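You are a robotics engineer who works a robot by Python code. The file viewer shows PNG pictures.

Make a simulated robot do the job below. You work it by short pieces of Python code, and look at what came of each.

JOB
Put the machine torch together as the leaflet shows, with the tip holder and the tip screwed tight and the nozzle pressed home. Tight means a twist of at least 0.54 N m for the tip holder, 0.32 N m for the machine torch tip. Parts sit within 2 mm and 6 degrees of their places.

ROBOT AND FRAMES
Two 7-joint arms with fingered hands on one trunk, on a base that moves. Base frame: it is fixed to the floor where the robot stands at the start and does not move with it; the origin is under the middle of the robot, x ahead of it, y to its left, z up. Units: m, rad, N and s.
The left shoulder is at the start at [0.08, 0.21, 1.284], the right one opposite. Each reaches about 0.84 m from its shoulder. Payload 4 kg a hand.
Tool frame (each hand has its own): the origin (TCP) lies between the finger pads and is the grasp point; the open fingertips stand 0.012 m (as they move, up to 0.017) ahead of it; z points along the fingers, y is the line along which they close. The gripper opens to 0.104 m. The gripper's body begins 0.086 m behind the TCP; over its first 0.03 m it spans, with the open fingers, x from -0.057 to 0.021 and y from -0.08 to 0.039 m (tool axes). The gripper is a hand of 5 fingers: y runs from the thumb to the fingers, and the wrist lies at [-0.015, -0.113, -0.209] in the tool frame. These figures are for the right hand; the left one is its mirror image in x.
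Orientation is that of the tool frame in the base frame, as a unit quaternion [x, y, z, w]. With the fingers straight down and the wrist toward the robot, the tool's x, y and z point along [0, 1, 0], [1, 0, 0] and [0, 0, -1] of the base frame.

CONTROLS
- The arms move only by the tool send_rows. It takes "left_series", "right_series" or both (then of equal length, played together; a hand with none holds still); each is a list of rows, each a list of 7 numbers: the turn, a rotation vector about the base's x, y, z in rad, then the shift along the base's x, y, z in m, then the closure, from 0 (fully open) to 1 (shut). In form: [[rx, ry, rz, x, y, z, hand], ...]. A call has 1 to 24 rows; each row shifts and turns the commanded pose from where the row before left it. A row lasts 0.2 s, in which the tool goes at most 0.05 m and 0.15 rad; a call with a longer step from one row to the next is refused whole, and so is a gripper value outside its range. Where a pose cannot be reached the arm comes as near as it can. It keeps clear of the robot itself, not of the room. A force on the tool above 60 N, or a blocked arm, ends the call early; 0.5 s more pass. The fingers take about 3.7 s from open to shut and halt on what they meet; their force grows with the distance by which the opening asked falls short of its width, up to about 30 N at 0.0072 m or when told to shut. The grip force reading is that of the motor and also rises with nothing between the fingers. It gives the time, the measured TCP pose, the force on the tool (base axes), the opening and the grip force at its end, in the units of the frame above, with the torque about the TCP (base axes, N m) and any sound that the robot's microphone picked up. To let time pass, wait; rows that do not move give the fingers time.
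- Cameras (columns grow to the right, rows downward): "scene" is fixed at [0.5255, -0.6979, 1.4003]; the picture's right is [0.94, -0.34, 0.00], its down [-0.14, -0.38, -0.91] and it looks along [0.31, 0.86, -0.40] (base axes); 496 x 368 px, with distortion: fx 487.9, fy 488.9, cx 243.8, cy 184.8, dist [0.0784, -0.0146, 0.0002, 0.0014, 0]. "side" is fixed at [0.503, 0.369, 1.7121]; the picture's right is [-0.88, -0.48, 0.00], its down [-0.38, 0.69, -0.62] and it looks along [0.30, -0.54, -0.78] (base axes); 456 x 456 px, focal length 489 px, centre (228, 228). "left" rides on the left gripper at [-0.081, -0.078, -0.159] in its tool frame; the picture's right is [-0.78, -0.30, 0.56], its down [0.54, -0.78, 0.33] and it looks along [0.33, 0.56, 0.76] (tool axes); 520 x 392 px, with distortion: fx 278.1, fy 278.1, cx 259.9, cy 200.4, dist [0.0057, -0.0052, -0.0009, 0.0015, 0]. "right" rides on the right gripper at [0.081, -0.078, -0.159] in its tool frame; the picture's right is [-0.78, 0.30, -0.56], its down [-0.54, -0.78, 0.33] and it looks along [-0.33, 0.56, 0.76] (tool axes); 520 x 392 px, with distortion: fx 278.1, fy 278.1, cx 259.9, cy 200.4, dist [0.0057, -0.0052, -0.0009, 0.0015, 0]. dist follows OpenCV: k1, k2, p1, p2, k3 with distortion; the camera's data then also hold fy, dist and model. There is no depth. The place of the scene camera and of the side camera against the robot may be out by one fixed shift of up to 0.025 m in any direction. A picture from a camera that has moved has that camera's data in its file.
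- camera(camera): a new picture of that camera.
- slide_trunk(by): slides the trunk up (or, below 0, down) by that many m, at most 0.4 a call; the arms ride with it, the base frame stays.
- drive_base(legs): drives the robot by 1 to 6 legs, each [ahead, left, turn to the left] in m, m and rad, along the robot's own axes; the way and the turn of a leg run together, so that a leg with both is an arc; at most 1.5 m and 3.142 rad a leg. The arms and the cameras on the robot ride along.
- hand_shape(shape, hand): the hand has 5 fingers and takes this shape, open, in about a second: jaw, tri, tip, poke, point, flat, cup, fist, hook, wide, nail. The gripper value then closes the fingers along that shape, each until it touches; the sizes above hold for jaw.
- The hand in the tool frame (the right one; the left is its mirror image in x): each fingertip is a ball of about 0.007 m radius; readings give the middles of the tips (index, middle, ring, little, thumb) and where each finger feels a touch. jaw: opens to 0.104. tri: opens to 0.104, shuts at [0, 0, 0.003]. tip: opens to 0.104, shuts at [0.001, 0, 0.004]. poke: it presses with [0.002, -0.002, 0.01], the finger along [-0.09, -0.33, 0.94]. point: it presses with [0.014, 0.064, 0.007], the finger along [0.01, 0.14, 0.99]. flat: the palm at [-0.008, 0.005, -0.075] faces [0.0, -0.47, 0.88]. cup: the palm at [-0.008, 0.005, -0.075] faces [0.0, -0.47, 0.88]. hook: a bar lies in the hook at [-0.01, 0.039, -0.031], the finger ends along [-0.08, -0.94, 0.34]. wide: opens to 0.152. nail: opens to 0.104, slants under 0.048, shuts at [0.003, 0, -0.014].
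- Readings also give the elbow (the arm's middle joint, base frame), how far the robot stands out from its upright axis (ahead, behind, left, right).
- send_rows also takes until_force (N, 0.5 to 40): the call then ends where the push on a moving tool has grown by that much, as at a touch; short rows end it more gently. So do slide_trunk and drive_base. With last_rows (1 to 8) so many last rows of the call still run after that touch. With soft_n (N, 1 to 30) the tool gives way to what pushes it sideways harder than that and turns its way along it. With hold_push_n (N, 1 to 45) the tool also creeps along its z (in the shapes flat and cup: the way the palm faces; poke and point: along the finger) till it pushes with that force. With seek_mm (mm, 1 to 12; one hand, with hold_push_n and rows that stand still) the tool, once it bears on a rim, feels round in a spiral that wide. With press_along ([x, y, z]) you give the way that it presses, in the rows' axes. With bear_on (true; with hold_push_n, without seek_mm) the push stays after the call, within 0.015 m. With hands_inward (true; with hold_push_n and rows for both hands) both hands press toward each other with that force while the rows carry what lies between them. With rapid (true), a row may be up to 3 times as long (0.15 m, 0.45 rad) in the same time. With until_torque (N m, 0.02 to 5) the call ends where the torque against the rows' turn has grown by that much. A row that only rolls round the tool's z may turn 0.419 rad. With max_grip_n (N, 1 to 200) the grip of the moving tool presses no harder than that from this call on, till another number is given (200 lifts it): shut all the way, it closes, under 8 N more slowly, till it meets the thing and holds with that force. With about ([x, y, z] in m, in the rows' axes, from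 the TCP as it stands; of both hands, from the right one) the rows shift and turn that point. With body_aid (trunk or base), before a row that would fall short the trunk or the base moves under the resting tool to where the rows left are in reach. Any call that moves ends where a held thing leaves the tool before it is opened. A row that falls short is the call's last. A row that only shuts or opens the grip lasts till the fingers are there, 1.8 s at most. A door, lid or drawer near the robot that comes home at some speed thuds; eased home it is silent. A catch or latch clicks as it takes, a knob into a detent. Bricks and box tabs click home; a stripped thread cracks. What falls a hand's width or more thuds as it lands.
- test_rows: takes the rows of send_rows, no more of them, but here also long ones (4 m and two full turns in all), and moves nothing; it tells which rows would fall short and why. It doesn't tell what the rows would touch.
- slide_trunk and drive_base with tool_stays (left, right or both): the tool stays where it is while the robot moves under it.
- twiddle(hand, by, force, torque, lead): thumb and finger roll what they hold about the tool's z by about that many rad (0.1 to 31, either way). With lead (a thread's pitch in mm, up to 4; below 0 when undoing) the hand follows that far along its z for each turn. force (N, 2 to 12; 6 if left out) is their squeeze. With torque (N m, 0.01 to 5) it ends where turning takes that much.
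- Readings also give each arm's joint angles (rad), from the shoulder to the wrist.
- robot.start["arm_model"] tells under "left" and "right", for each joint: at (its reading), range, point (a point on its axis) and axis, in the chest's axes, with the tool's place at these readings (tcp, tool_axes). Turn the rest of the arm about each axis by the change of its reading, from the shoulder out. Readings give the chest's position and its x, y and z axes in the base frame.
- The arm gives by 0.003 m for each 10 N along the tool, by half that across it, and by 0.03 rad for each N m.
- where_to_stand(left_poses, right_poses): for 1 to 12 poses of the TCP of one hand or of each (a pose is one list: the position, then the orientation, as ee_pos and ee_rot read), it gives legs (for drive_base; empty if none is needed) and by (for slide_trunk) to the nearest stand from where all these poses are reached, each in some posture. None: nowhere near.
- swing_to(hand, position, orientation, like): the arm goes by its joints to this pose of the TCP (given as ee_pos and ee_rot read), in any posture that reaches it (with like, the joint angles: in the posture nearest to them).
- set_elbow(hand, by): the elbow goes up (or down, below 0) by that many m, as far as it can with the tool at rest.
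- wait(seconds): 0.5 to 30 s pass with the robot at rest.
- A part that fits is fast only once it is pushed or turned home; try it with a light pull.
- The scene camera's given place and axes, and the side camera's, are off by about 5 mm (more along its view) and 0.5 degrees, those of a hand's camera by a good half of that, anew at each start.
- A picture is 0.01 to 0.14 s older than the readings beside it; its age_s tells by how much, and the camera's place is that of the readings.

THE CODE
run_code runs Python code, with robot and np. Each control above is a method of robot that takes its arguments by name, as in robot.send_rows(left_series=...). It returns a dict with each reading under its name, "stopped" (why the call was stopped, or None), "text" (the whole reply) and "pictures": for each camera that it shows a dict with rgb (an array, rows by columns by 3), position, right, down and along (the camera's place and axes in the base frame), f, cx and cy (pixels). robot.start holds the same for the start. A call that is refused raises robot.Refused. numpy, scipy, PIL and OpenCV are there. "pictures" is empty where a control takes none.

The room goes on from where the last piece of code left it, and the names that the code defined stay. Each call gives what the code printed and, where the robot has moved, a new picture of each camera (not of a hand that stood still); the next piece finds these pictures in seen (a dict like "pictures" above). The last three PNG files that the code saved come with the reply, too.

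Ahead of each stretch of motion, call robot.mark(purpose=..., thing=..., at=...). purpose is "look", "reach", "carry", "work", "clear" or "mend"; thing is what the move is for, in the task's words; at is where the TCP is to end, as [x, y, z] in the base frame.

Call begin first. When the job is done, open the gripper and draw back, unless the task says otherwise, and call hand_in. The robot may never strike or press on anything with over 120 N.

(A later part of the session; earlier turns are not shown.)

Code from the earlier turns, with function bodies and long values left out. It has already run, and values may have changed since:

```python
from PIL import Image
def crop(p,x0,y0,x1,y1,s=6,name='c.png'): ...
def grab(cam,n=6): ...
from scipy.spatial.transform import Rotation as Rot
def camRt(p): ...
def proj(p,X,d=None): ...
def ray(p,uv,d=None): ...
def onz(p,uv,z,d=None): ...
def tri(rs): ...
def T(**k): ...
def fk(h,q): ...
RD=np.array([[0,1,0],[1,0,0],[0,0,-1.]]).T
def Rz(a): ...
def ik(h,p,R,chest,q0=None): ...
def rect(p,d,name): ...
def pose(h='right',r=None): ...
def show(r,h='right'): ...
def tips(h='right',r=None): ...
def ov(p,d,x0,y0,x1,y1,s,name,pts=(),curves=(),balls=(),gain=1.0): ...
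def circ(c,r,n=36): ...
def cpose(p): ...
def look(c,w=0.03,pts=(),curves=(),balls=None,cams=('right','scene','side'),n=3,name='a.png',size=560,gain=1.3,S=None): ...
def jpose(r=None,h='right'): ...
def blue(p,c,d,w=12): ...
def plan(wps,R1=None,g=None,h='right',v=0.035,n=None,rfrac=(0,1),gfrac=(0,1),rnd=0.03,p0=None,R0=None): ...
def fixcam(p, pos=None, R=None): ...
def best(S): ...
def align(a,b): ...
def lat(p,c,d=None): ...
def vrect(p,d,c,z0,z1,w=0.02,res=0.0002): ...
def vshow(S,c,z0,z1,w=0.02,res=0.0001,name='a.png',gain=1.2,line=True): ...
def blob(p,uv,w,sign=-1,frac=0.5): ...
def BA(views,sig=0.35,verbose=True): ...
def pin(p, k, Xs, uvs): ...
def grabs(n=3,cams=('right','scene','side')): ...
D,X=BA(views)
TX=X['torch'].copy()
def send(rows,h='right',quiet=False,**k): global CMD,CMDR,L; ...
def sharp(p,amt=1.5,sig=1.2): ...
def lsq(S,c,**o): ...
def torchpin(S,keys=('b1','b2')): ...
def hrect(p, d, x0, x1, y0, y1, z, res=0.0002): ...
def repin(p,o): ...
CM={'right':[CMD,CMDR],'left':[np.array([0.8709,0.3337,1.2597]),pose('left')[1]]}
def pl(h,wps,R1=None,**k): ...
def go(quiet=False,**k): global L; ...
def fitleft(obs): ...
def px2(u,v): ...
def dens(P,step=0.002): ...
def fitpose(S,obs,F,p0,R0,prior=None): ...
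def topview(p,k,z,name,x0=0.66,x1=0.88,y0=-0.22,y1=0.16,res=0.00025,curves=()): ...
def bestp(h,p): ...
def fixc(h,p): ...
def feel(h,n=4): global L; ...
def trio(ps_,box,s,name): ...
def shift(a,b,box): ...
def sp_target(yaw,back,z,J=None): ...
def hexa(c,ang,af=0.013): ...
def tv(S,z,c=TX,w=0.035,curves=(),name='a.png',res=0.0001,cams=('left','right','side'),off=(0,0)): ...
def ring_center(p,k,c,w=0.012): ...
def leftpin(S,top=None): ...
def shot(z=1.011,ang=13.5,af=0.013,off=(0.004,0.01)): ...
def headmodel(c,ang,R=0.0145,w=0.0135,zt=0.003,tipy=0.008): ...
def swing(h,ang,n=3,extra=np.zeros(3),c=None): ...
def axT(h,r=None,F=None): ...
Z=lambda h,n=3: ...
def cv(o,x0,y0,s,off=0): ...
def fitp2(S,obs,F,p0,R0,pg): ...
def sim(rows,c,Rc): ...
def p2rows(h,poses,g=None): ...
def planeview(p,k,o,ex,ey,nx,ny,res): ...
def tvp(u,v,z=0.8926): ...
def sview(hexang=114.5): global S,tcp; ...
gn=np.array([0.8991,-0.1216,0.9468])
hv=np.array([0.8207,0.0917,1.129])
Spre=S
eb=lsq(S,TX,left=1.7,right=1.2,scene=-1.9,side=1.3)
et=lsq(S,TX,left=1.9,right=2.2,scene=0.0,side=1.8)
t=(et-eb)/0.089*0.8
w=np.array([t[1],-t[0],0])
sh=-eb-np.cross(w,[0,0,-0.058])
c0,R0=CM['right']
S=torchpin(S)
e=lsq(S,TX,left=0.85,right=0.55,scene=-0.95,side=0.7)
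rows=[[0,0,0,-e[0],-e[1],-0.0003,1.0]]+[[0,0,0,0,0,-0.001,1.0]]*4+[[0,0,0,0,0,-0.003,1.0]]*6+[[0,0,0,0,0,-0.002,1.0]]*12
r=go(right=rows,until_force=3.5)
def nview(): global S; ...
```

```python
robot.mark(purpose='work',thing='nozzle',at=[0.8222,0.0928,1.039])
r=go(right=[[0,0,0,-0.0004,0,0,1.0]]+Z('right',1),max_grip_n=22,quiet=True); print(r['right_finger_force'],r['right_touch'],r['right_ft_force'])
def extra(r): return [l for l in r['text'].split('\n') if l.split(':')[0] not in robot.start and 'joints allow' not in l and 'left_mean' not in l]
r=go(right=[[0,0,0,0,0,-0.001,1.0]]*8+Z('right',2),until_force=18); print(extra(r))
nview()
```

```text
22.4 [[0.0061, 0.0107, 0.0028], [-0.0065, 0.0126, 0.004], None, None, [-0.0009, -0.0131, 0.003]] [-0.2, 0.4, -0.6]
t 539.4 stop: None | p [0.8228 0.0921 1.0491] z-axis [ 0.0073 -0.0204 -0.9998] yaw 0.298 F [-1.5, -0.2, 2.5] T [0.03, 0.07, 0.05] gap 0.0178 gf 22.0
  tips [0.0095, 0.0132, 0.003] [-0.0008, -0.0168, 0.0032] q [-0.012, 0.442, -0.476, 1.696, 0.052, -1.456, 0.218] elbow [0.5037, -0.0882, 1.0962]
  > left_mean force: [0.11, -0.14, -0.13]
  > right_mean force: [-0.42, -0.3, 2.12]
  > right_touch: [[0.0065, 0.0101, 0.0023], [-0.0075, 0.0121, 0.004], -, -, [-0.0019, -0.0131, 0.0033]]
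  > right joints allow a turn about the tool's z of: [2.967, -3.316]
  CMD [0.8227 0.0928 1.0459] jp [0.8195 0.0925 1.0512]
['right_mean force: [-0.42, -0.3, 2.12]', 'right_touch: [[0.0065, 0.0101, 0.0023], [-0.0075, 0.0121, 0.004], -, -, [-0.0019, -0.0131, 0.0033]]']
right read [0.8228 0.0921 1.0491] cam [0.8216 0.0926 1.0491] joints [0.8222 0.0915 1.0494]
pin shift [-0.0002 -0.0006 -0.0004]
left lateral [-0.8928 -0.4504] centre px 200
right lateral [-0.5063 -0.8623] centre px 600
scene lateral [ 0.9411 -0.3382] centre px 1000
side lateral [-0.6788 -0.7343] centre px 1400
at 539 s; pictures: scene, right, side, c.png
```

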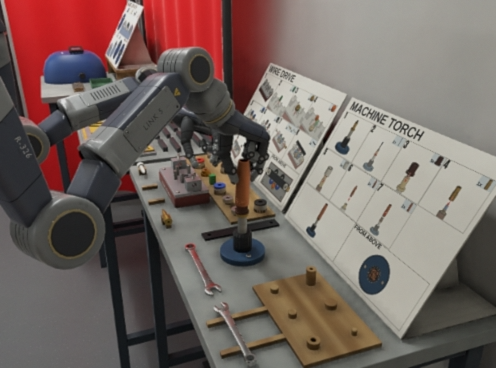

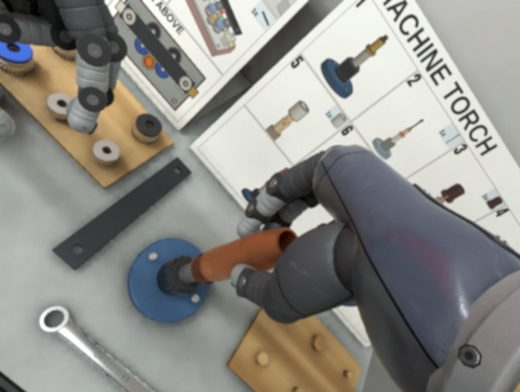

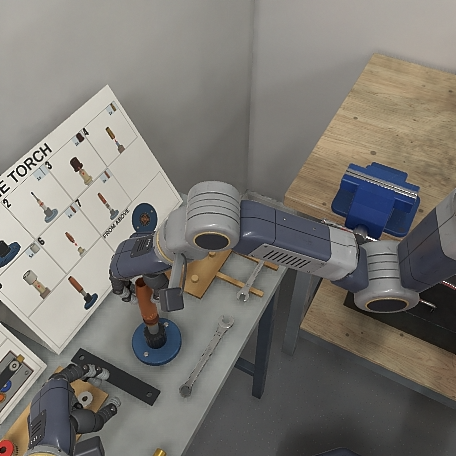

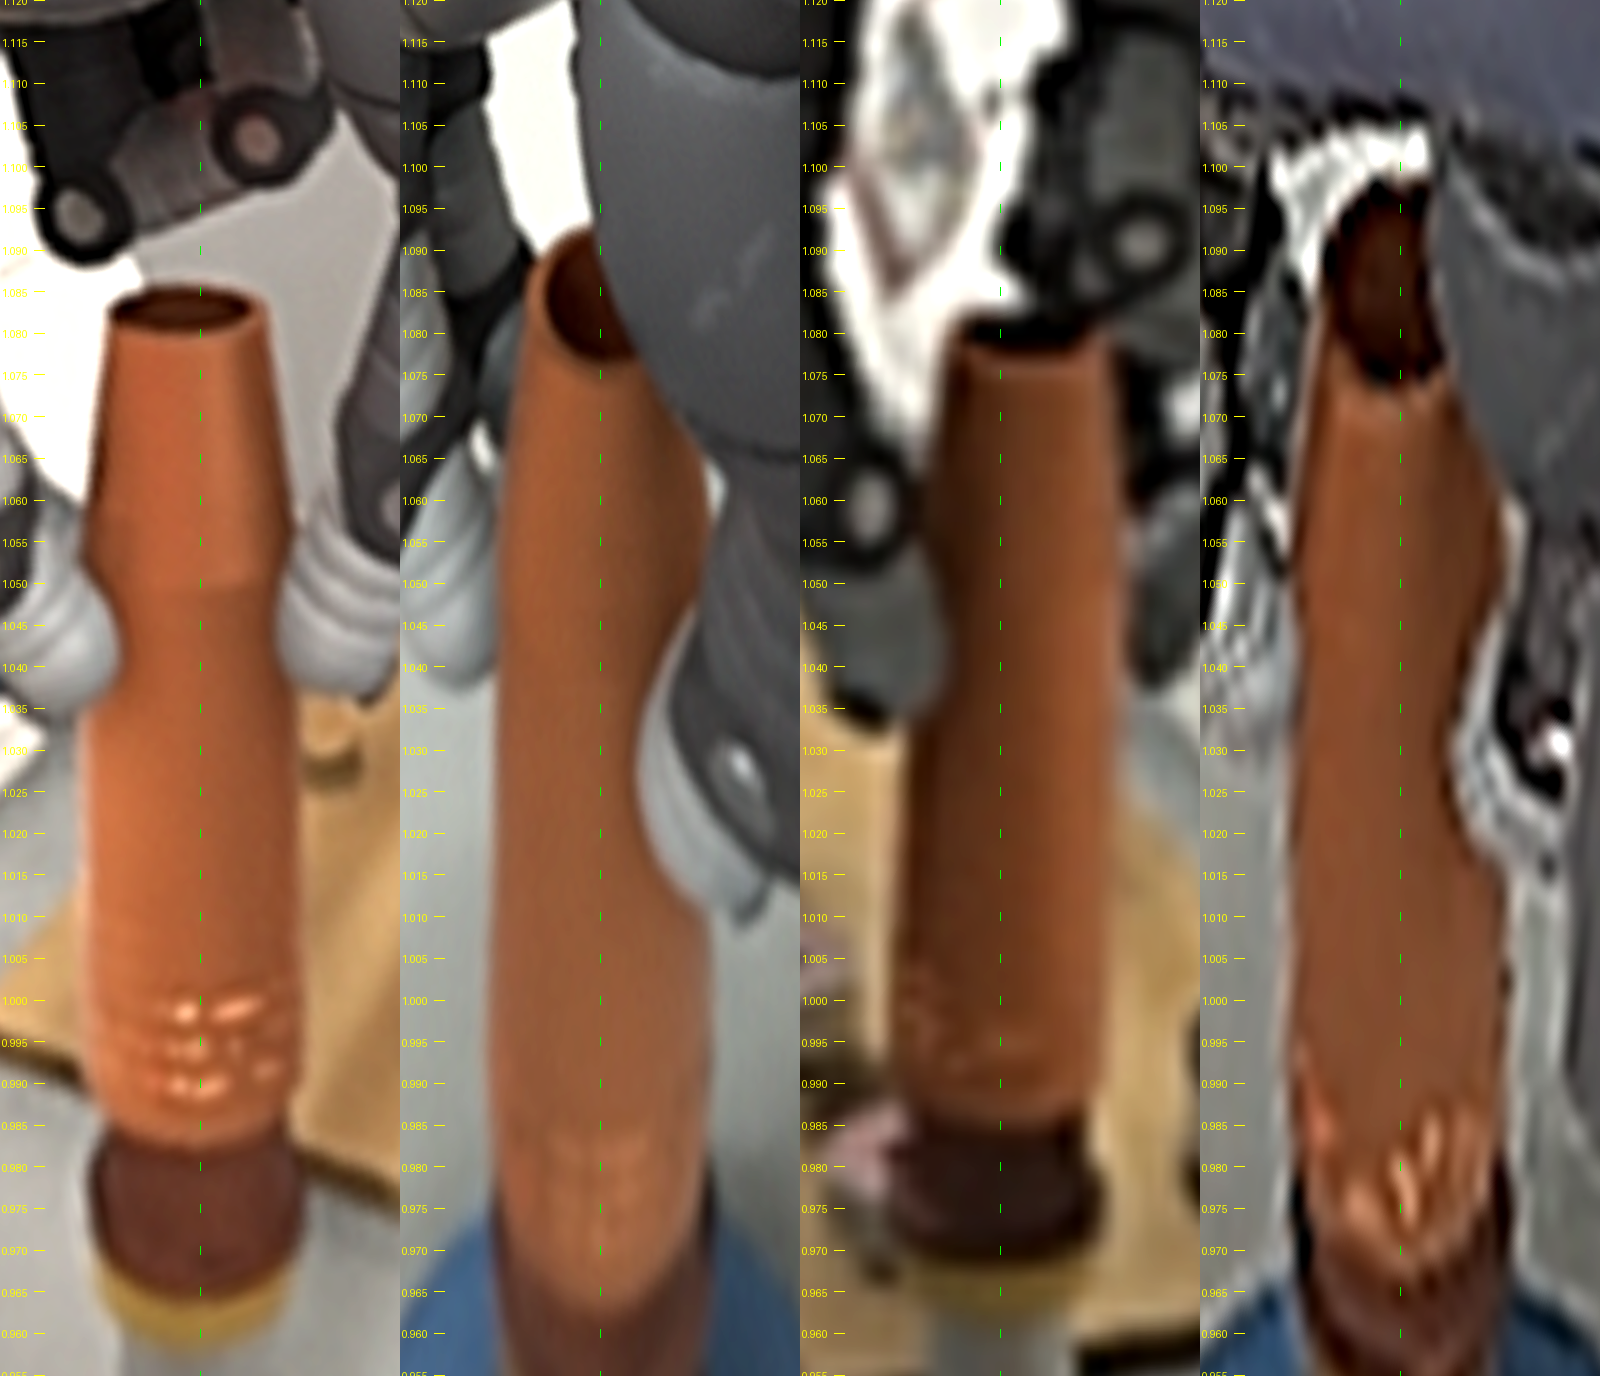

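```python
et=lsq(S,TX,left=-1.3,right=1.2,scene=3.2,side=-0.7)
t=et/0.089*0.8; w=np.array([t[1],-t[0],0]); sh=-et*0.6; print(w,sh)
rows=[[*(w/2),sh[0]/2,sh[1]/2,-0.0003,1.0]]*2+[[0,0,0,0,0,-0.001,1.0]]*10+Z('right',2)
r=go(right=rows,until_force=18); print(extra(r))
nview()
```

```text
offset mm [ 2.677  -2.3408] res [-0.036  -0.537   0.1109  0.6016]
[-0.021  -0.0241  0.    ] [-0.0016  0.0014 -0.    ]
t 542.4 stop: None | p [0.821  0.0958 1.0427] z-axis [ 0.0486 -0.0384 -0.9981] yaw 0.299 F [0.1, 0.6, 13.0] T [-0.01, 0.01, 0.0] gap 0.0181 gf 21.8
  tips [0.0095, 0.0132, 0.003] [0.0012, -0.0165, 0.0018] q [-0.019, 0.412, -0.494, 1.702, 0.0, -1.41, 0.223] elbow [0.4898, -0.0852, 1.0915]
  > left_mean force: [0.01, 0.0, 0.02]
  > right_mean force: [-1.18, 0.43, 13.13]
  > right_touch: [[0.0057, 0.0093, 0.0029], [-0.0081, 0.0126, 0.0025], -, -, [-0.0004, -0.0132, 0.0027]]
  > right joints allow a turn about the tool's z of: [2.967, -3.316]
  CMD [0.8211 0.0942 1.0353] jp [0.8186 0.0957 1.0455]
['right_mean force: [-1.18, 0.43, 13.13]', 'right_touch: [[0.0057, 0.0093, 0.0029], [-0.0081, 0.0126, 0.0025], -, -, [-0.0004, -0.0132, 0.0027]]']
right read [0.821  0.0958 1.0427] cam [0.8215 0.0961 1.0445] joints [0.8213 0.0947 1.0437]
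pin shift [ 0.0004 -0.0012 -0.0002]
left lateral [-0.8921 -0.4519] centre px 200
right lateral [-0.5164 -0.8563] centre px 600
scene lateral [ 0.9411 -0.3382] centre px 1000
side lateral [-0.6788 -0.7343] centre px 1400
at 542 s; pictures: scene, right, side, c.png
```

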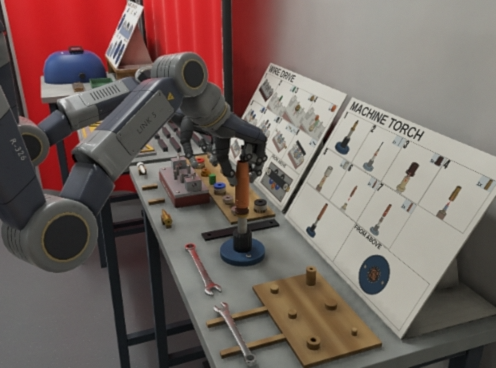

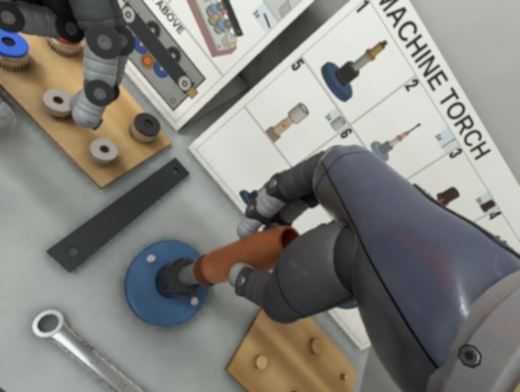

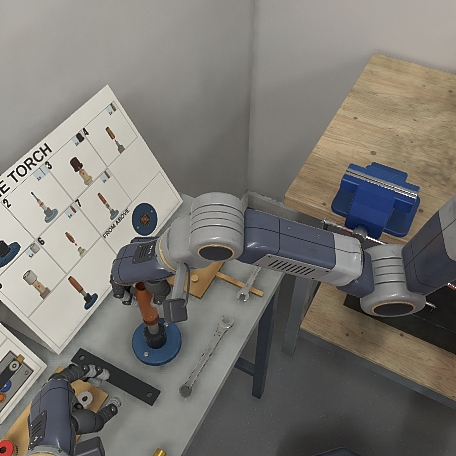

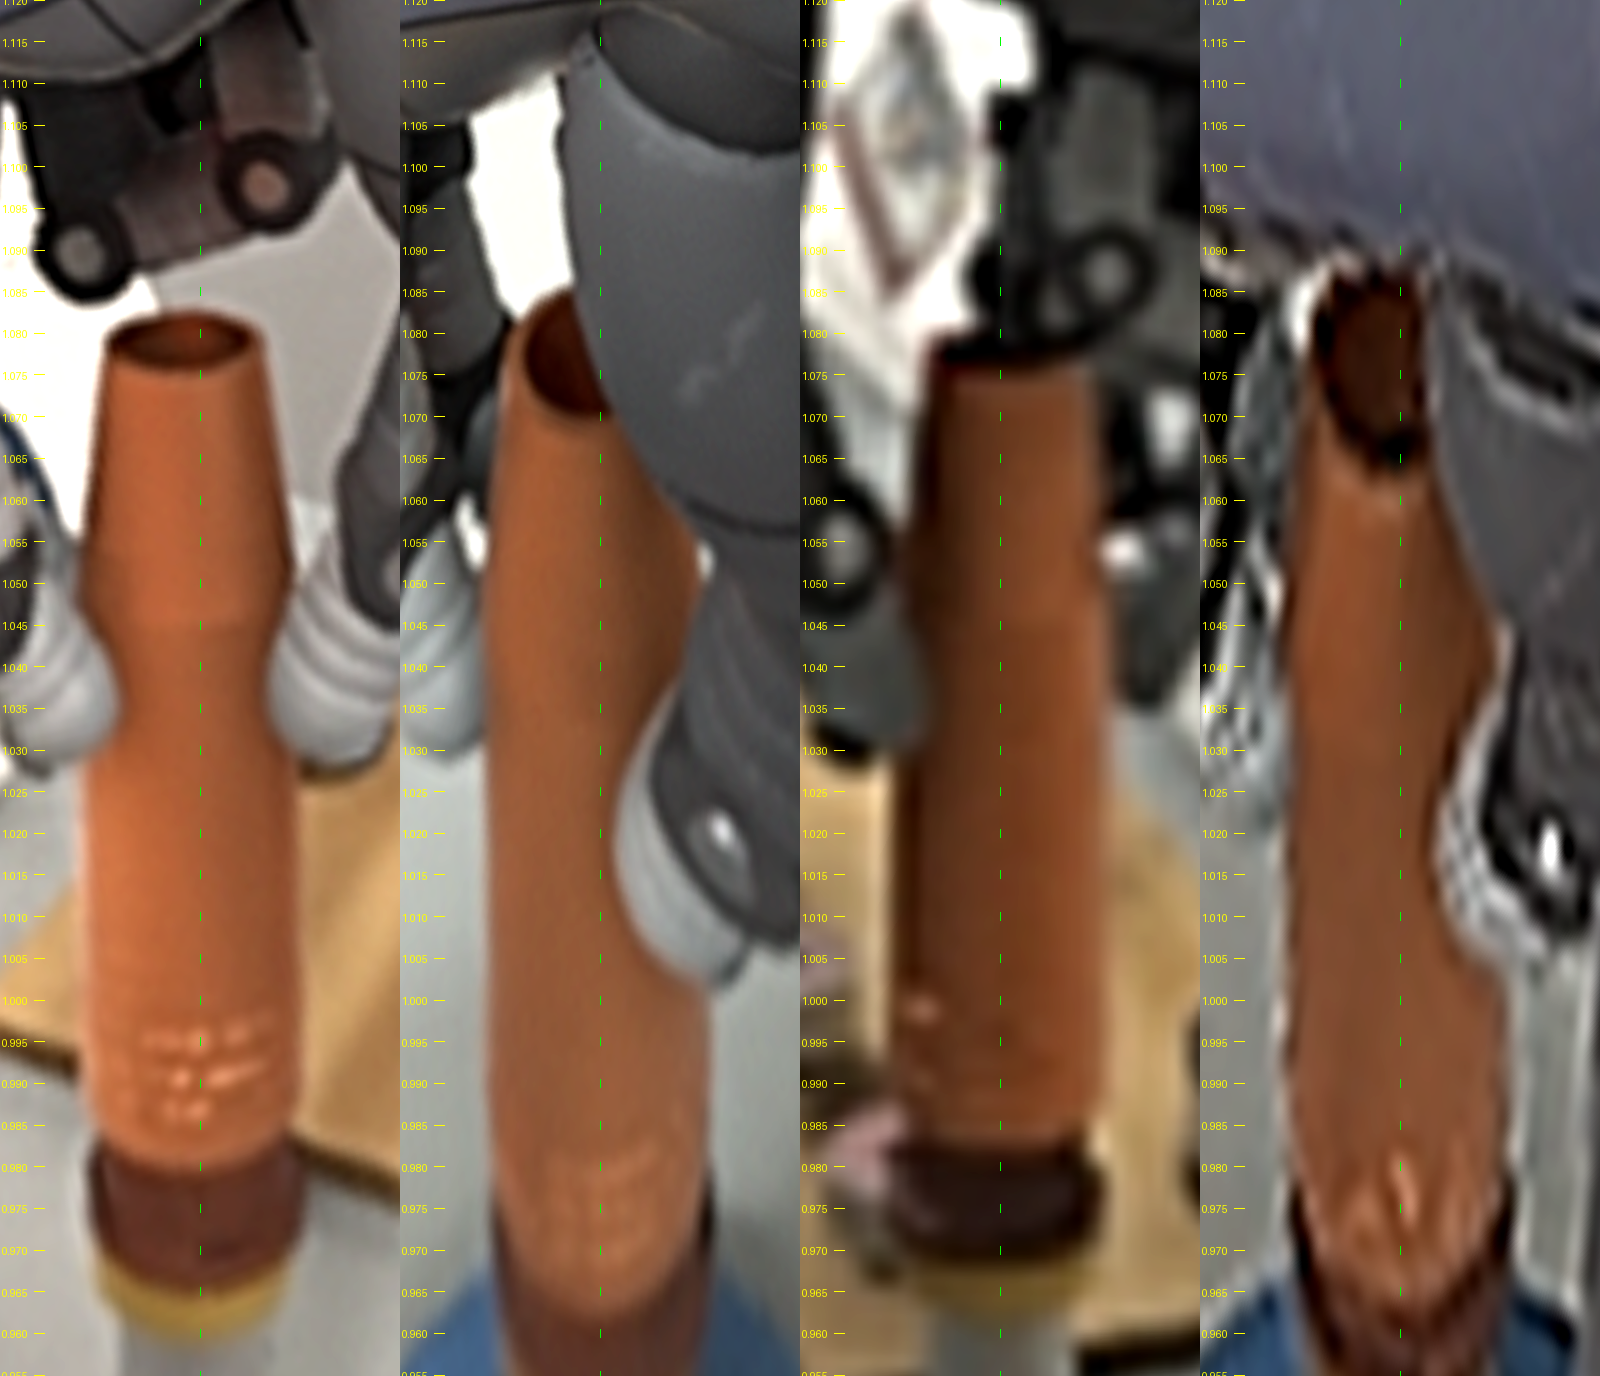

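```python
r=go(right=[[0.008,-0.008,0,-0.0006,-0.0007,0,1.0]]+Z('right',1),max_grip_n=29,quiet=True); print(r['right_finger_force'],r['right_touch'],r['right_ft_force'])
rows=[[0,0,0,0,0,-0.001,1.0]]*7+Z('right',2)
r=go(right=rows,until_force=20); print(extra(r))
nview()
```

```text
28.9 [[0.0055, 0.0085, 0.0036], [-0.0029, 0.0122, 0.0035], None, None, [-0.0006, -0.0143, 0.0028]] [0.0, 1.9, 8.6]
t 545.4 stop: None | p [0.8193 0.0969 1.0333] z-axis [ 0.0454 -0.026  -0.9986] yaw 0.303 F [-1.8, 4.8, 6.9] T [0.02, 0.02, -0.08] gap 0.0145 gf 29.4
  tips [0.0083, 0.0082, 0.0023] [0.0026, -0.0137, 0.002] q [-0.01, 0.38, -0.494, 1.7, 0.003, -1.374, 0.216] elbow [0.4881, -0.0904, 1.0897]
  > left_mean force: [-0.29, 0.24, -0.35]
  > right_mean force: [-0.8, 4.17, 7.1]
  > right_touch: [[0.0041, 0.0058, 0.0018], [-0.0042, 0.0129, 0.0035], -, -, [0.0013, -0.01, 0.0015]]
  > right joints allow a turn about the tool's z of: [2.967, -3.316]
  CMD [0.8205 0.0935 1.0283] jp [0.8149 0.0968 1.0351]
['right_mean force: [-0.8, 4.17, 7.1]', 'right_touch: [[0.0041, 0.0058, 0.0018], [-0.0042, 0.0129, 0.0035], -, -, [0.0013, -0.01, 0.0015]]']
right read [0.8193 0.0969 1.0333] cam [0.8179 0.0975 1.0335] joints [0.8176 0.0958 1.0333]
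pin shift [ 0.0008 -0.002  -0.0004]
left lateral [-0.8932 -0.4497] centre px 200
right lateral [-0.4969 -0.8678] centre px 600
scene lateral [ 0.9411 -0.3382] centre px 1000
side lateral [-0.6788 -0.7343] centre px 1400
at 545 s; pictures: scene, right, side, c.png
```

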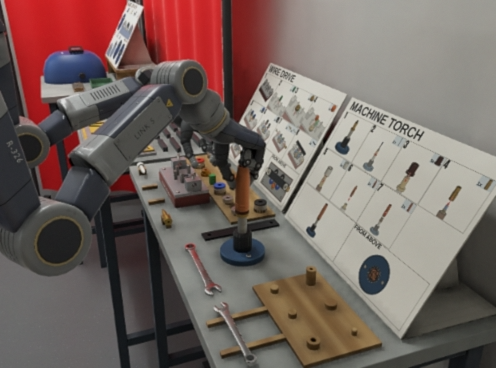

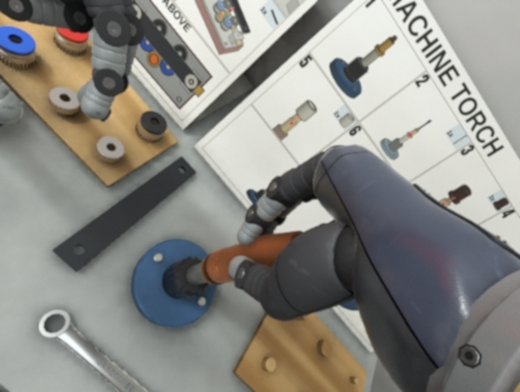

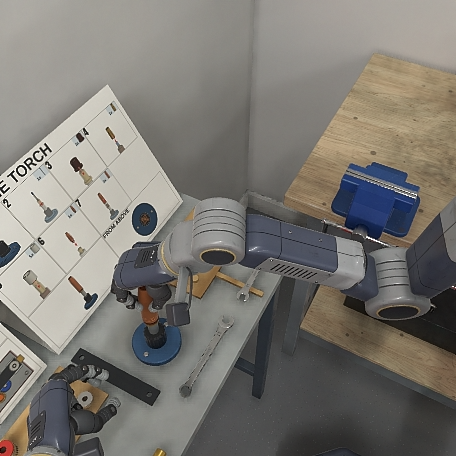

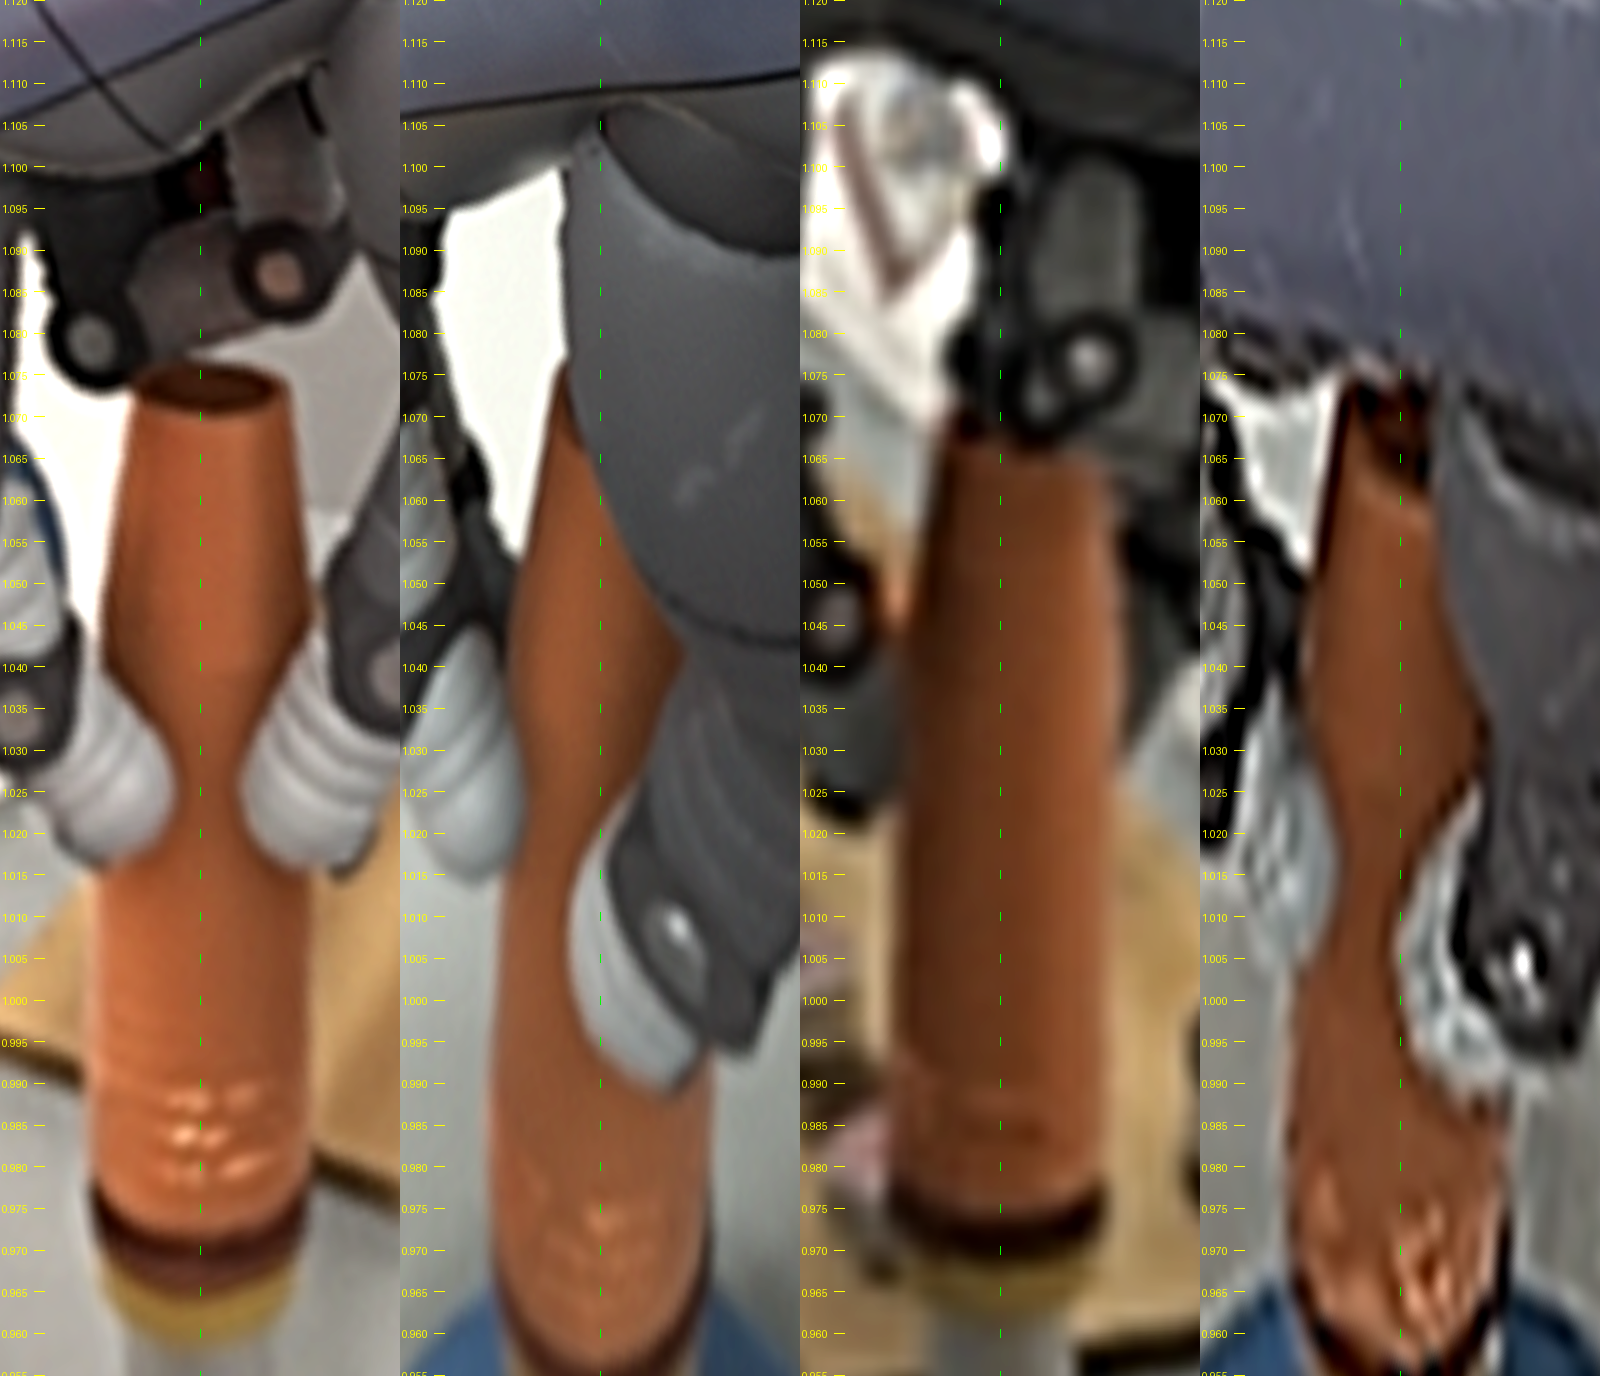

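```python
r=go(right=[[0,0,0,0,0,0.0015,0.62]],quiet=True); print(r['right_finger_gap'],r.get('right_touch'),r['right_ft_force'],extra(r),r['right_ee_pos'])
p=pose('right')[0]; CM['right'][0]=(p+jpose(h='right')[0]+[0.0027,-0.001,-0.0018])/2; print(CM['right'][0])
r=go(right=pl('right',[[0.8208,0.0912,1.037]],Rz(0.3)@RD,g=0.64,n=3)+[[0,0,0,0,0,0,0.64]])
nview()
```

```text
0.0231 [[0.0027, 0.0091, 0.002], [-0.0009, 0.0139, 0.0033], None, None, [-0.0003, -0.0094, 0.0023]] [-1.0, 3.1, 0.8] ['right_touch: [[0.0027, 0.0091, 0.002], [-0.0009, 0.0139, 0.0033], -, -, [-0.0003, -0.0094, 0.0023]]'] [0.8196, 0.0961, 1.0321]
[0.819  0.0958 1.0316]
t 547.2 stop: None | p [0.8205 0.0885 1.0366] z-axis [ 0.006 -0.002 -1.   ] yaw 0.297 F [0.3, -0.1, 0.4] T [0.02, 0.0, -0.01] gap 0.0379 gf 0.0
  tips [0.0083, 0.0254, 0.0044] [0.0005, -0.0269, 0.0031] q [0.005, 0.403, -0.468, 1.693, 0.063, -1.408, 0.199] elbow [0.4944, -0.0911, 1.0934]
  > right joints allow a turn about the tool's z of: [2.967, -3.142]
  CMD [0.8208 0.0912 1.037 ] jp [0.8176 0.0887 1.038 ]
right read [0.8205 0.0885 1.0366] cam [0.8211 0.0877 1.0356] joints [0.8203 0.0877 1.0362]
pin shift [ 0.0011 -0.0011  0.0002]
left lateral [-0.8926 -0.4508] centre px 200
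right lateral [-0.4553 -0.8904] centre px 600
scene lateral [ 0.9411 -0.3382] centre px 1000
side lateral [-0.6788 -0.7343] centre px 1400
at 547 s; pictures: scene, right, side, c.png
```

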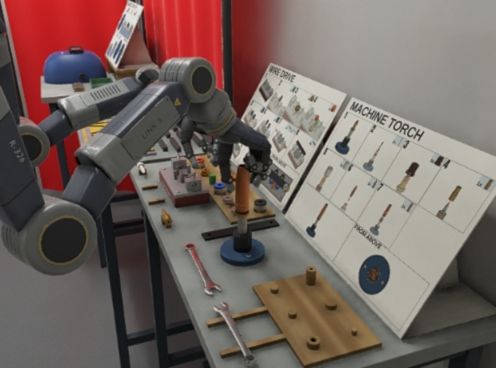

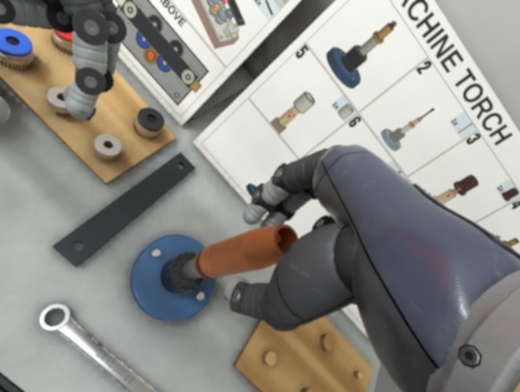

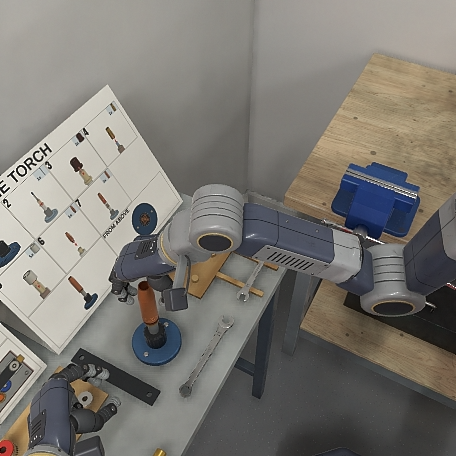

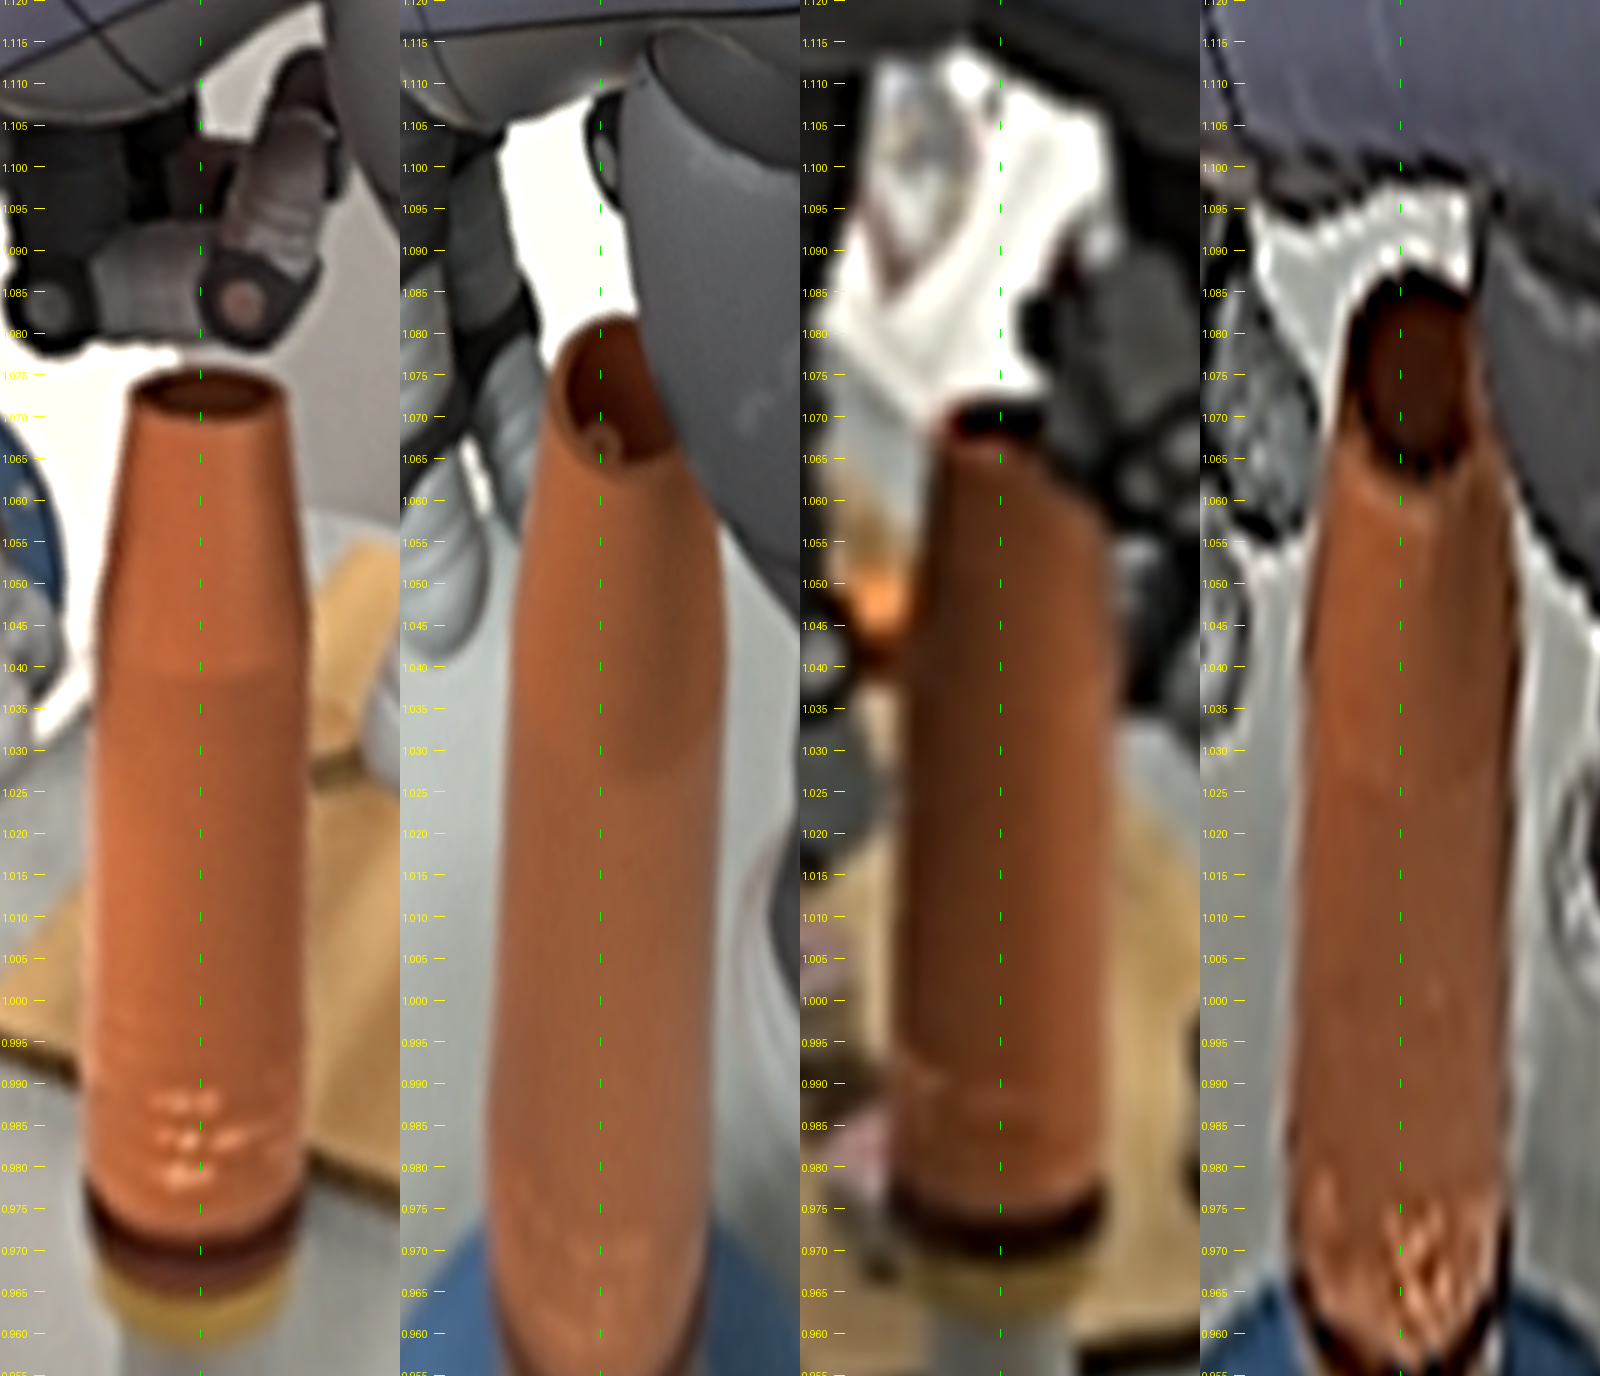

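```python
Sn1=S
CM['right'][0]=np.array([0.8207,0.0882,1.0364])
robot.mark(purpose='work',thing='nozzle',at=[0.8212,0.091,1.035])
r=go(right=[[0,0,0,0.0007,0.0004,0,0.7]],quiet=True,max_grip_n=13)
r=go(right=[[0,0,0,0,0,0,1.0]]*3,quiet=True); print(r['right_finger_force'],extra(r))
r=go(right=[[-0.04/3,-0.006/3,0,-0.0003/3,0.0023/3,-0.0003,1.0]]*3+Z('right',3),until_force=8); print(extra(r))
nview()
```

```text
11.1 ['right_mean force: [0.19, 0.13, 0.11]', 'right_touch: [[0.0064, 0.0117, 0.0035], [-0.0071, 0.0104, 0.0029], -, -, [-0.0007, -0.0131, 0.0031]]']
t 551.3 stop: None | p [0.8217 0.0916 1.0347] z-axis [ 0.0071 -0.0376 -0.9993] yaw 0.298 F [-0.9, -1.2, 1.5] T [0.03, 0.01, 0.02] gap 0.0198 gf 13.2
  tips [0.0087, 0.015, 0.0044] [-0.0001, -0.0184, 0.0029] q [-0.016, 0.421, -0.483, 1.674, 0.028, -1.422, 0.215] elbow [0.4975, -0.0895, 1.0932]
  > left_mean force: [-0.21, -0.04, 0.25]
  > right_mean force: [-0.61, -1.16, 1.22]
  > right_touch: [[0.0063, 0.0111, 0.0043], [-0.0071, 0.0101, 0.0036], -, -, [0.0001, -0.0129, 0.003]]
  > right joints allow a turn about the tool's z of: [2.967, -3.142]
  CMD [0.8211 0.0909 1.0355] jp [0.8187 0.0916 1.037 ]
['right_mean force: [-0.61, -1.16, 1.22]', 'right_touch: [[0.0063, 0.0111, 0.0043], [-0.0071, 0.0101, 0.0036], -, -, [0.0001, -0.0129, 0.003]]']
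right read [0.8217 0.0916 1.0347] cam [0.8214 0.0914 1.0345] joints [0.8214 0.0906 1.0352]
pin shift [ 0.0006 -0.0009  0.0001]
left lateral [-0.892  -0.4519] centre px 200
right lateral [-0.5167 -0.8561] centre px 600
scene lateral [ 0.9411 -0.3382] centre px 1000
side lateral [-0.6788 -0.7343] centre px 1400
at 551 s; pictures: scene, right, side, c.png
```

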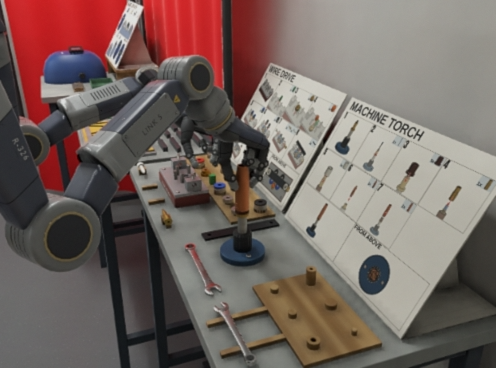

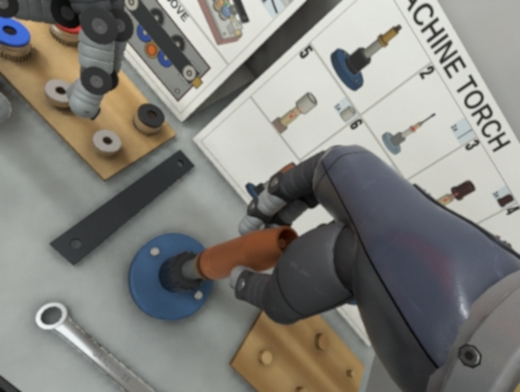

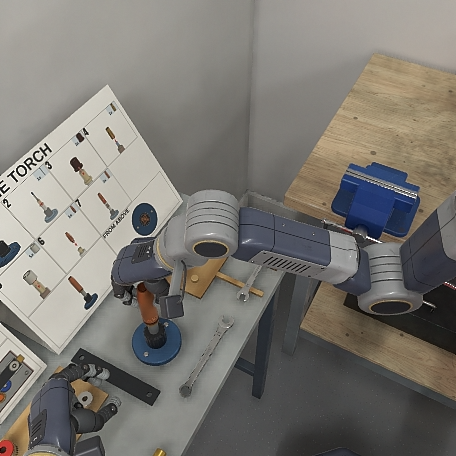

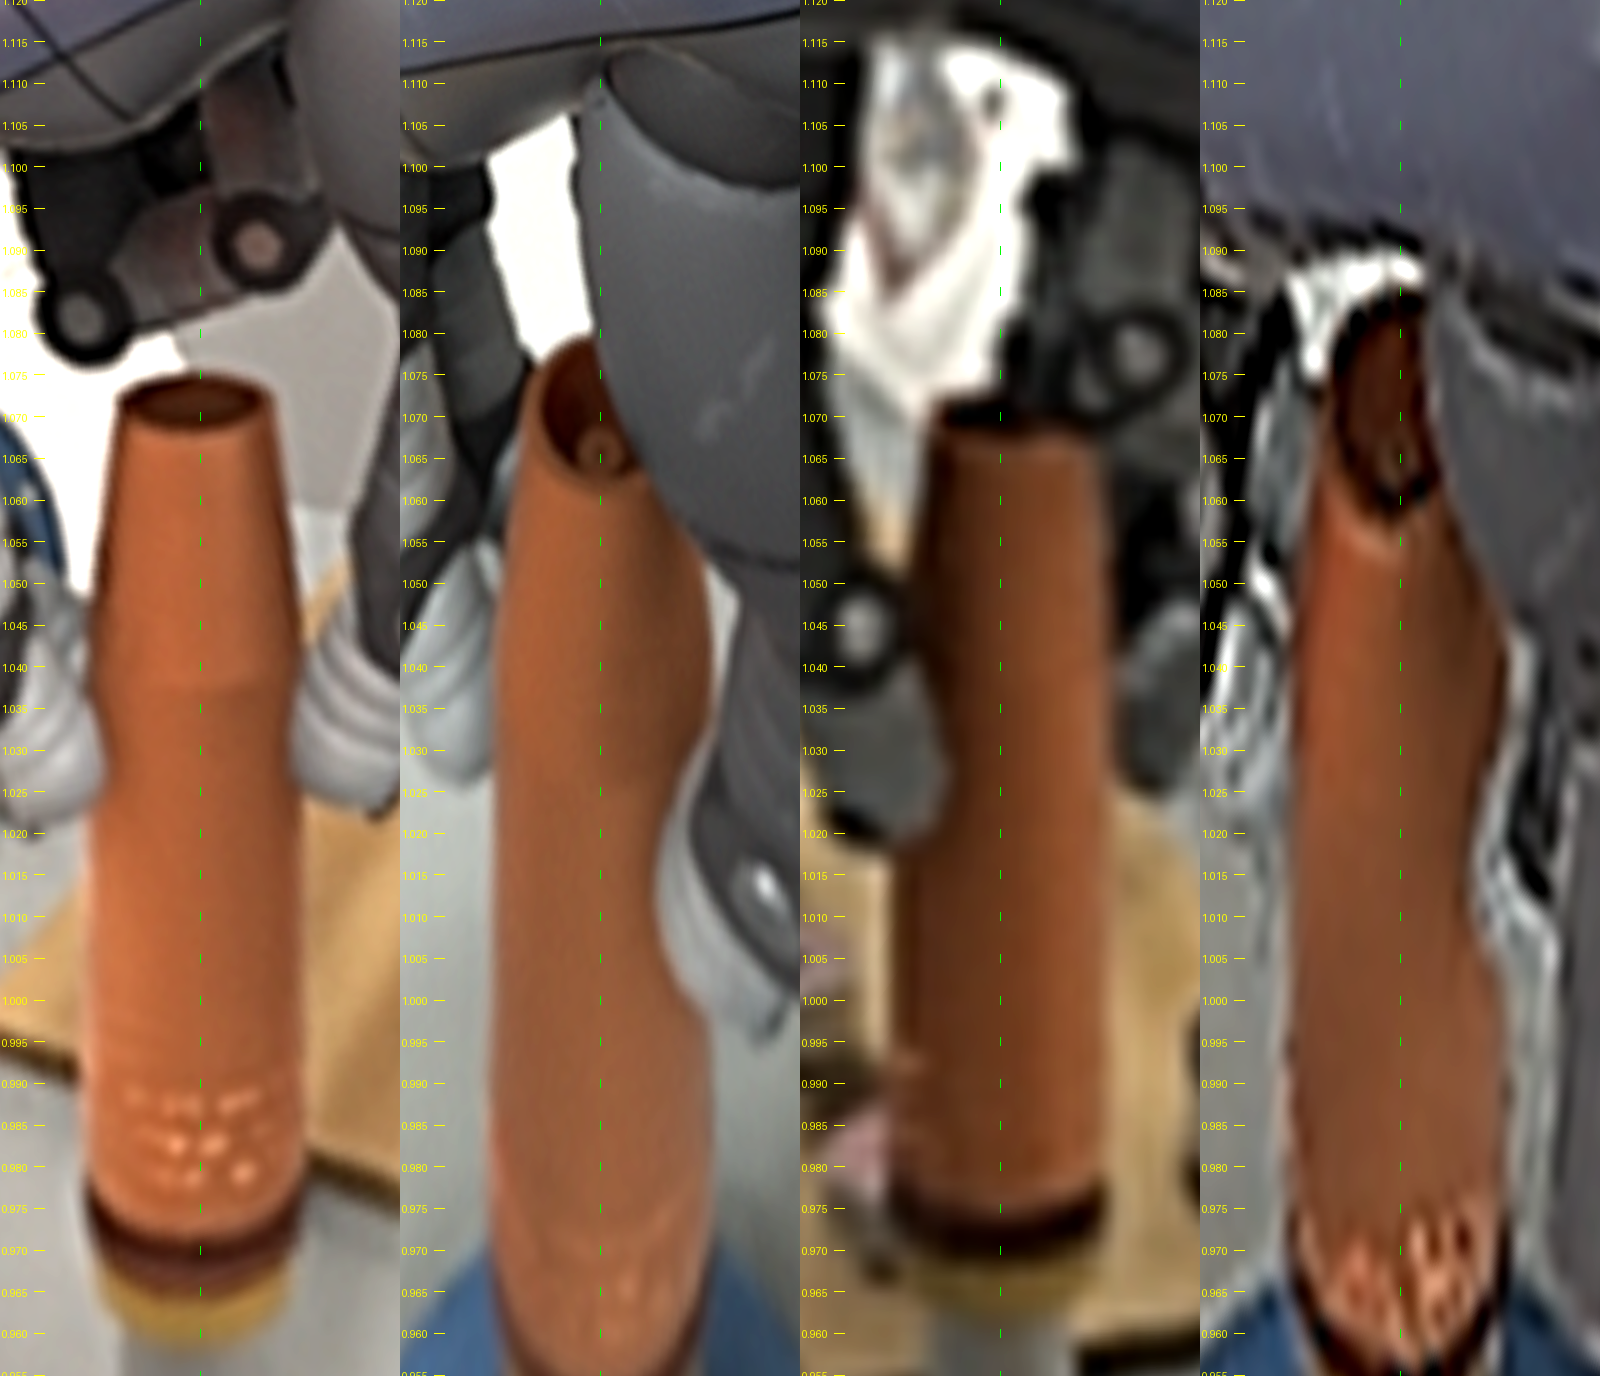

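```python
Sn2=S
r=go(right=[[0,0,0,-0.0001,0,-0.0012,1.0]]*5+Z('right',3),until_force=22,max_grip_n=17); print(extra(r))
nview()
def cmpv(Ss,z0=0.958,z1=1.0,name='d.png'):
    out=[]
    for k in ('left','scene'):
        out.append(np.hstack([vrect(sharp(s[k],1),D[k],TX,z0,z1,0.02,0.0001)[0] for s in Ss]))
    Image.fromarray(np.clip(np.vstack(out)*1.5,0,255).astype(np.uint8)).save(name)
cmpv([Spre,Sn2,S])
```

```text
t 553.1 stop: None | p [0.8216 0.091  1.0338] z-axis [ 0.0138 -0.0351 -0.9993] yaw 0.297 F [-1.3, -0.8, 9.6] T [0.01, 0.01, 0.0] gap 0.0197 gf 17.0
  tips [0.0086, 0.0148, 0.0041] [0.0001, -0.0182, 0.0022] q [-0.014, 0.415, -0.482, 1.669, 0.026, -1.407, 0.213] elbow [0.4968, -0.0863, 1.093]
  > left_mean force: [-0.29, -0.11, 0.25]
  > right_mean force: [-1.38, -0.8, 9.67]
  > right_touch: [[0.0057, 0.0107, 0.0039], [-0.0064, 0.0114, 0.0038], -, -, [0.0002, -0.0141, 0.0029]]
  > right joints allow a turn about the tool's z of: [2.967, -3.142]
  CMD [0.8206 0.0909 1.0295] jp [0.8202 0.0917 1.0349]
['right_mean force: [-1.38, -0.8, 9.67]', 'right_touch: [[0.0057, 0.0107, 0.0039], [-0.0064, 0.0114, 0.0038], -, -, [0.0002, -0.0141, 0.0029]]']
right read [0.8216 0.091  1.0338] cam [0.8211 0.0924 1.0355] joints [0.8229 0.0907 1.0331]
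pin shift [ 0.0006 -0.0009  0.0001]
left lateral [-0.8914 -0.4531] centre px 200
right lateral [-0.5146 -0.8575] centre px 600
scene lateral [ 0.9411 -0.3382] centre px 1000
side lateral [-0.6788 -0.7343] centre px 1400
at 553 s; pictures: scene, side, c.png, d.png
```

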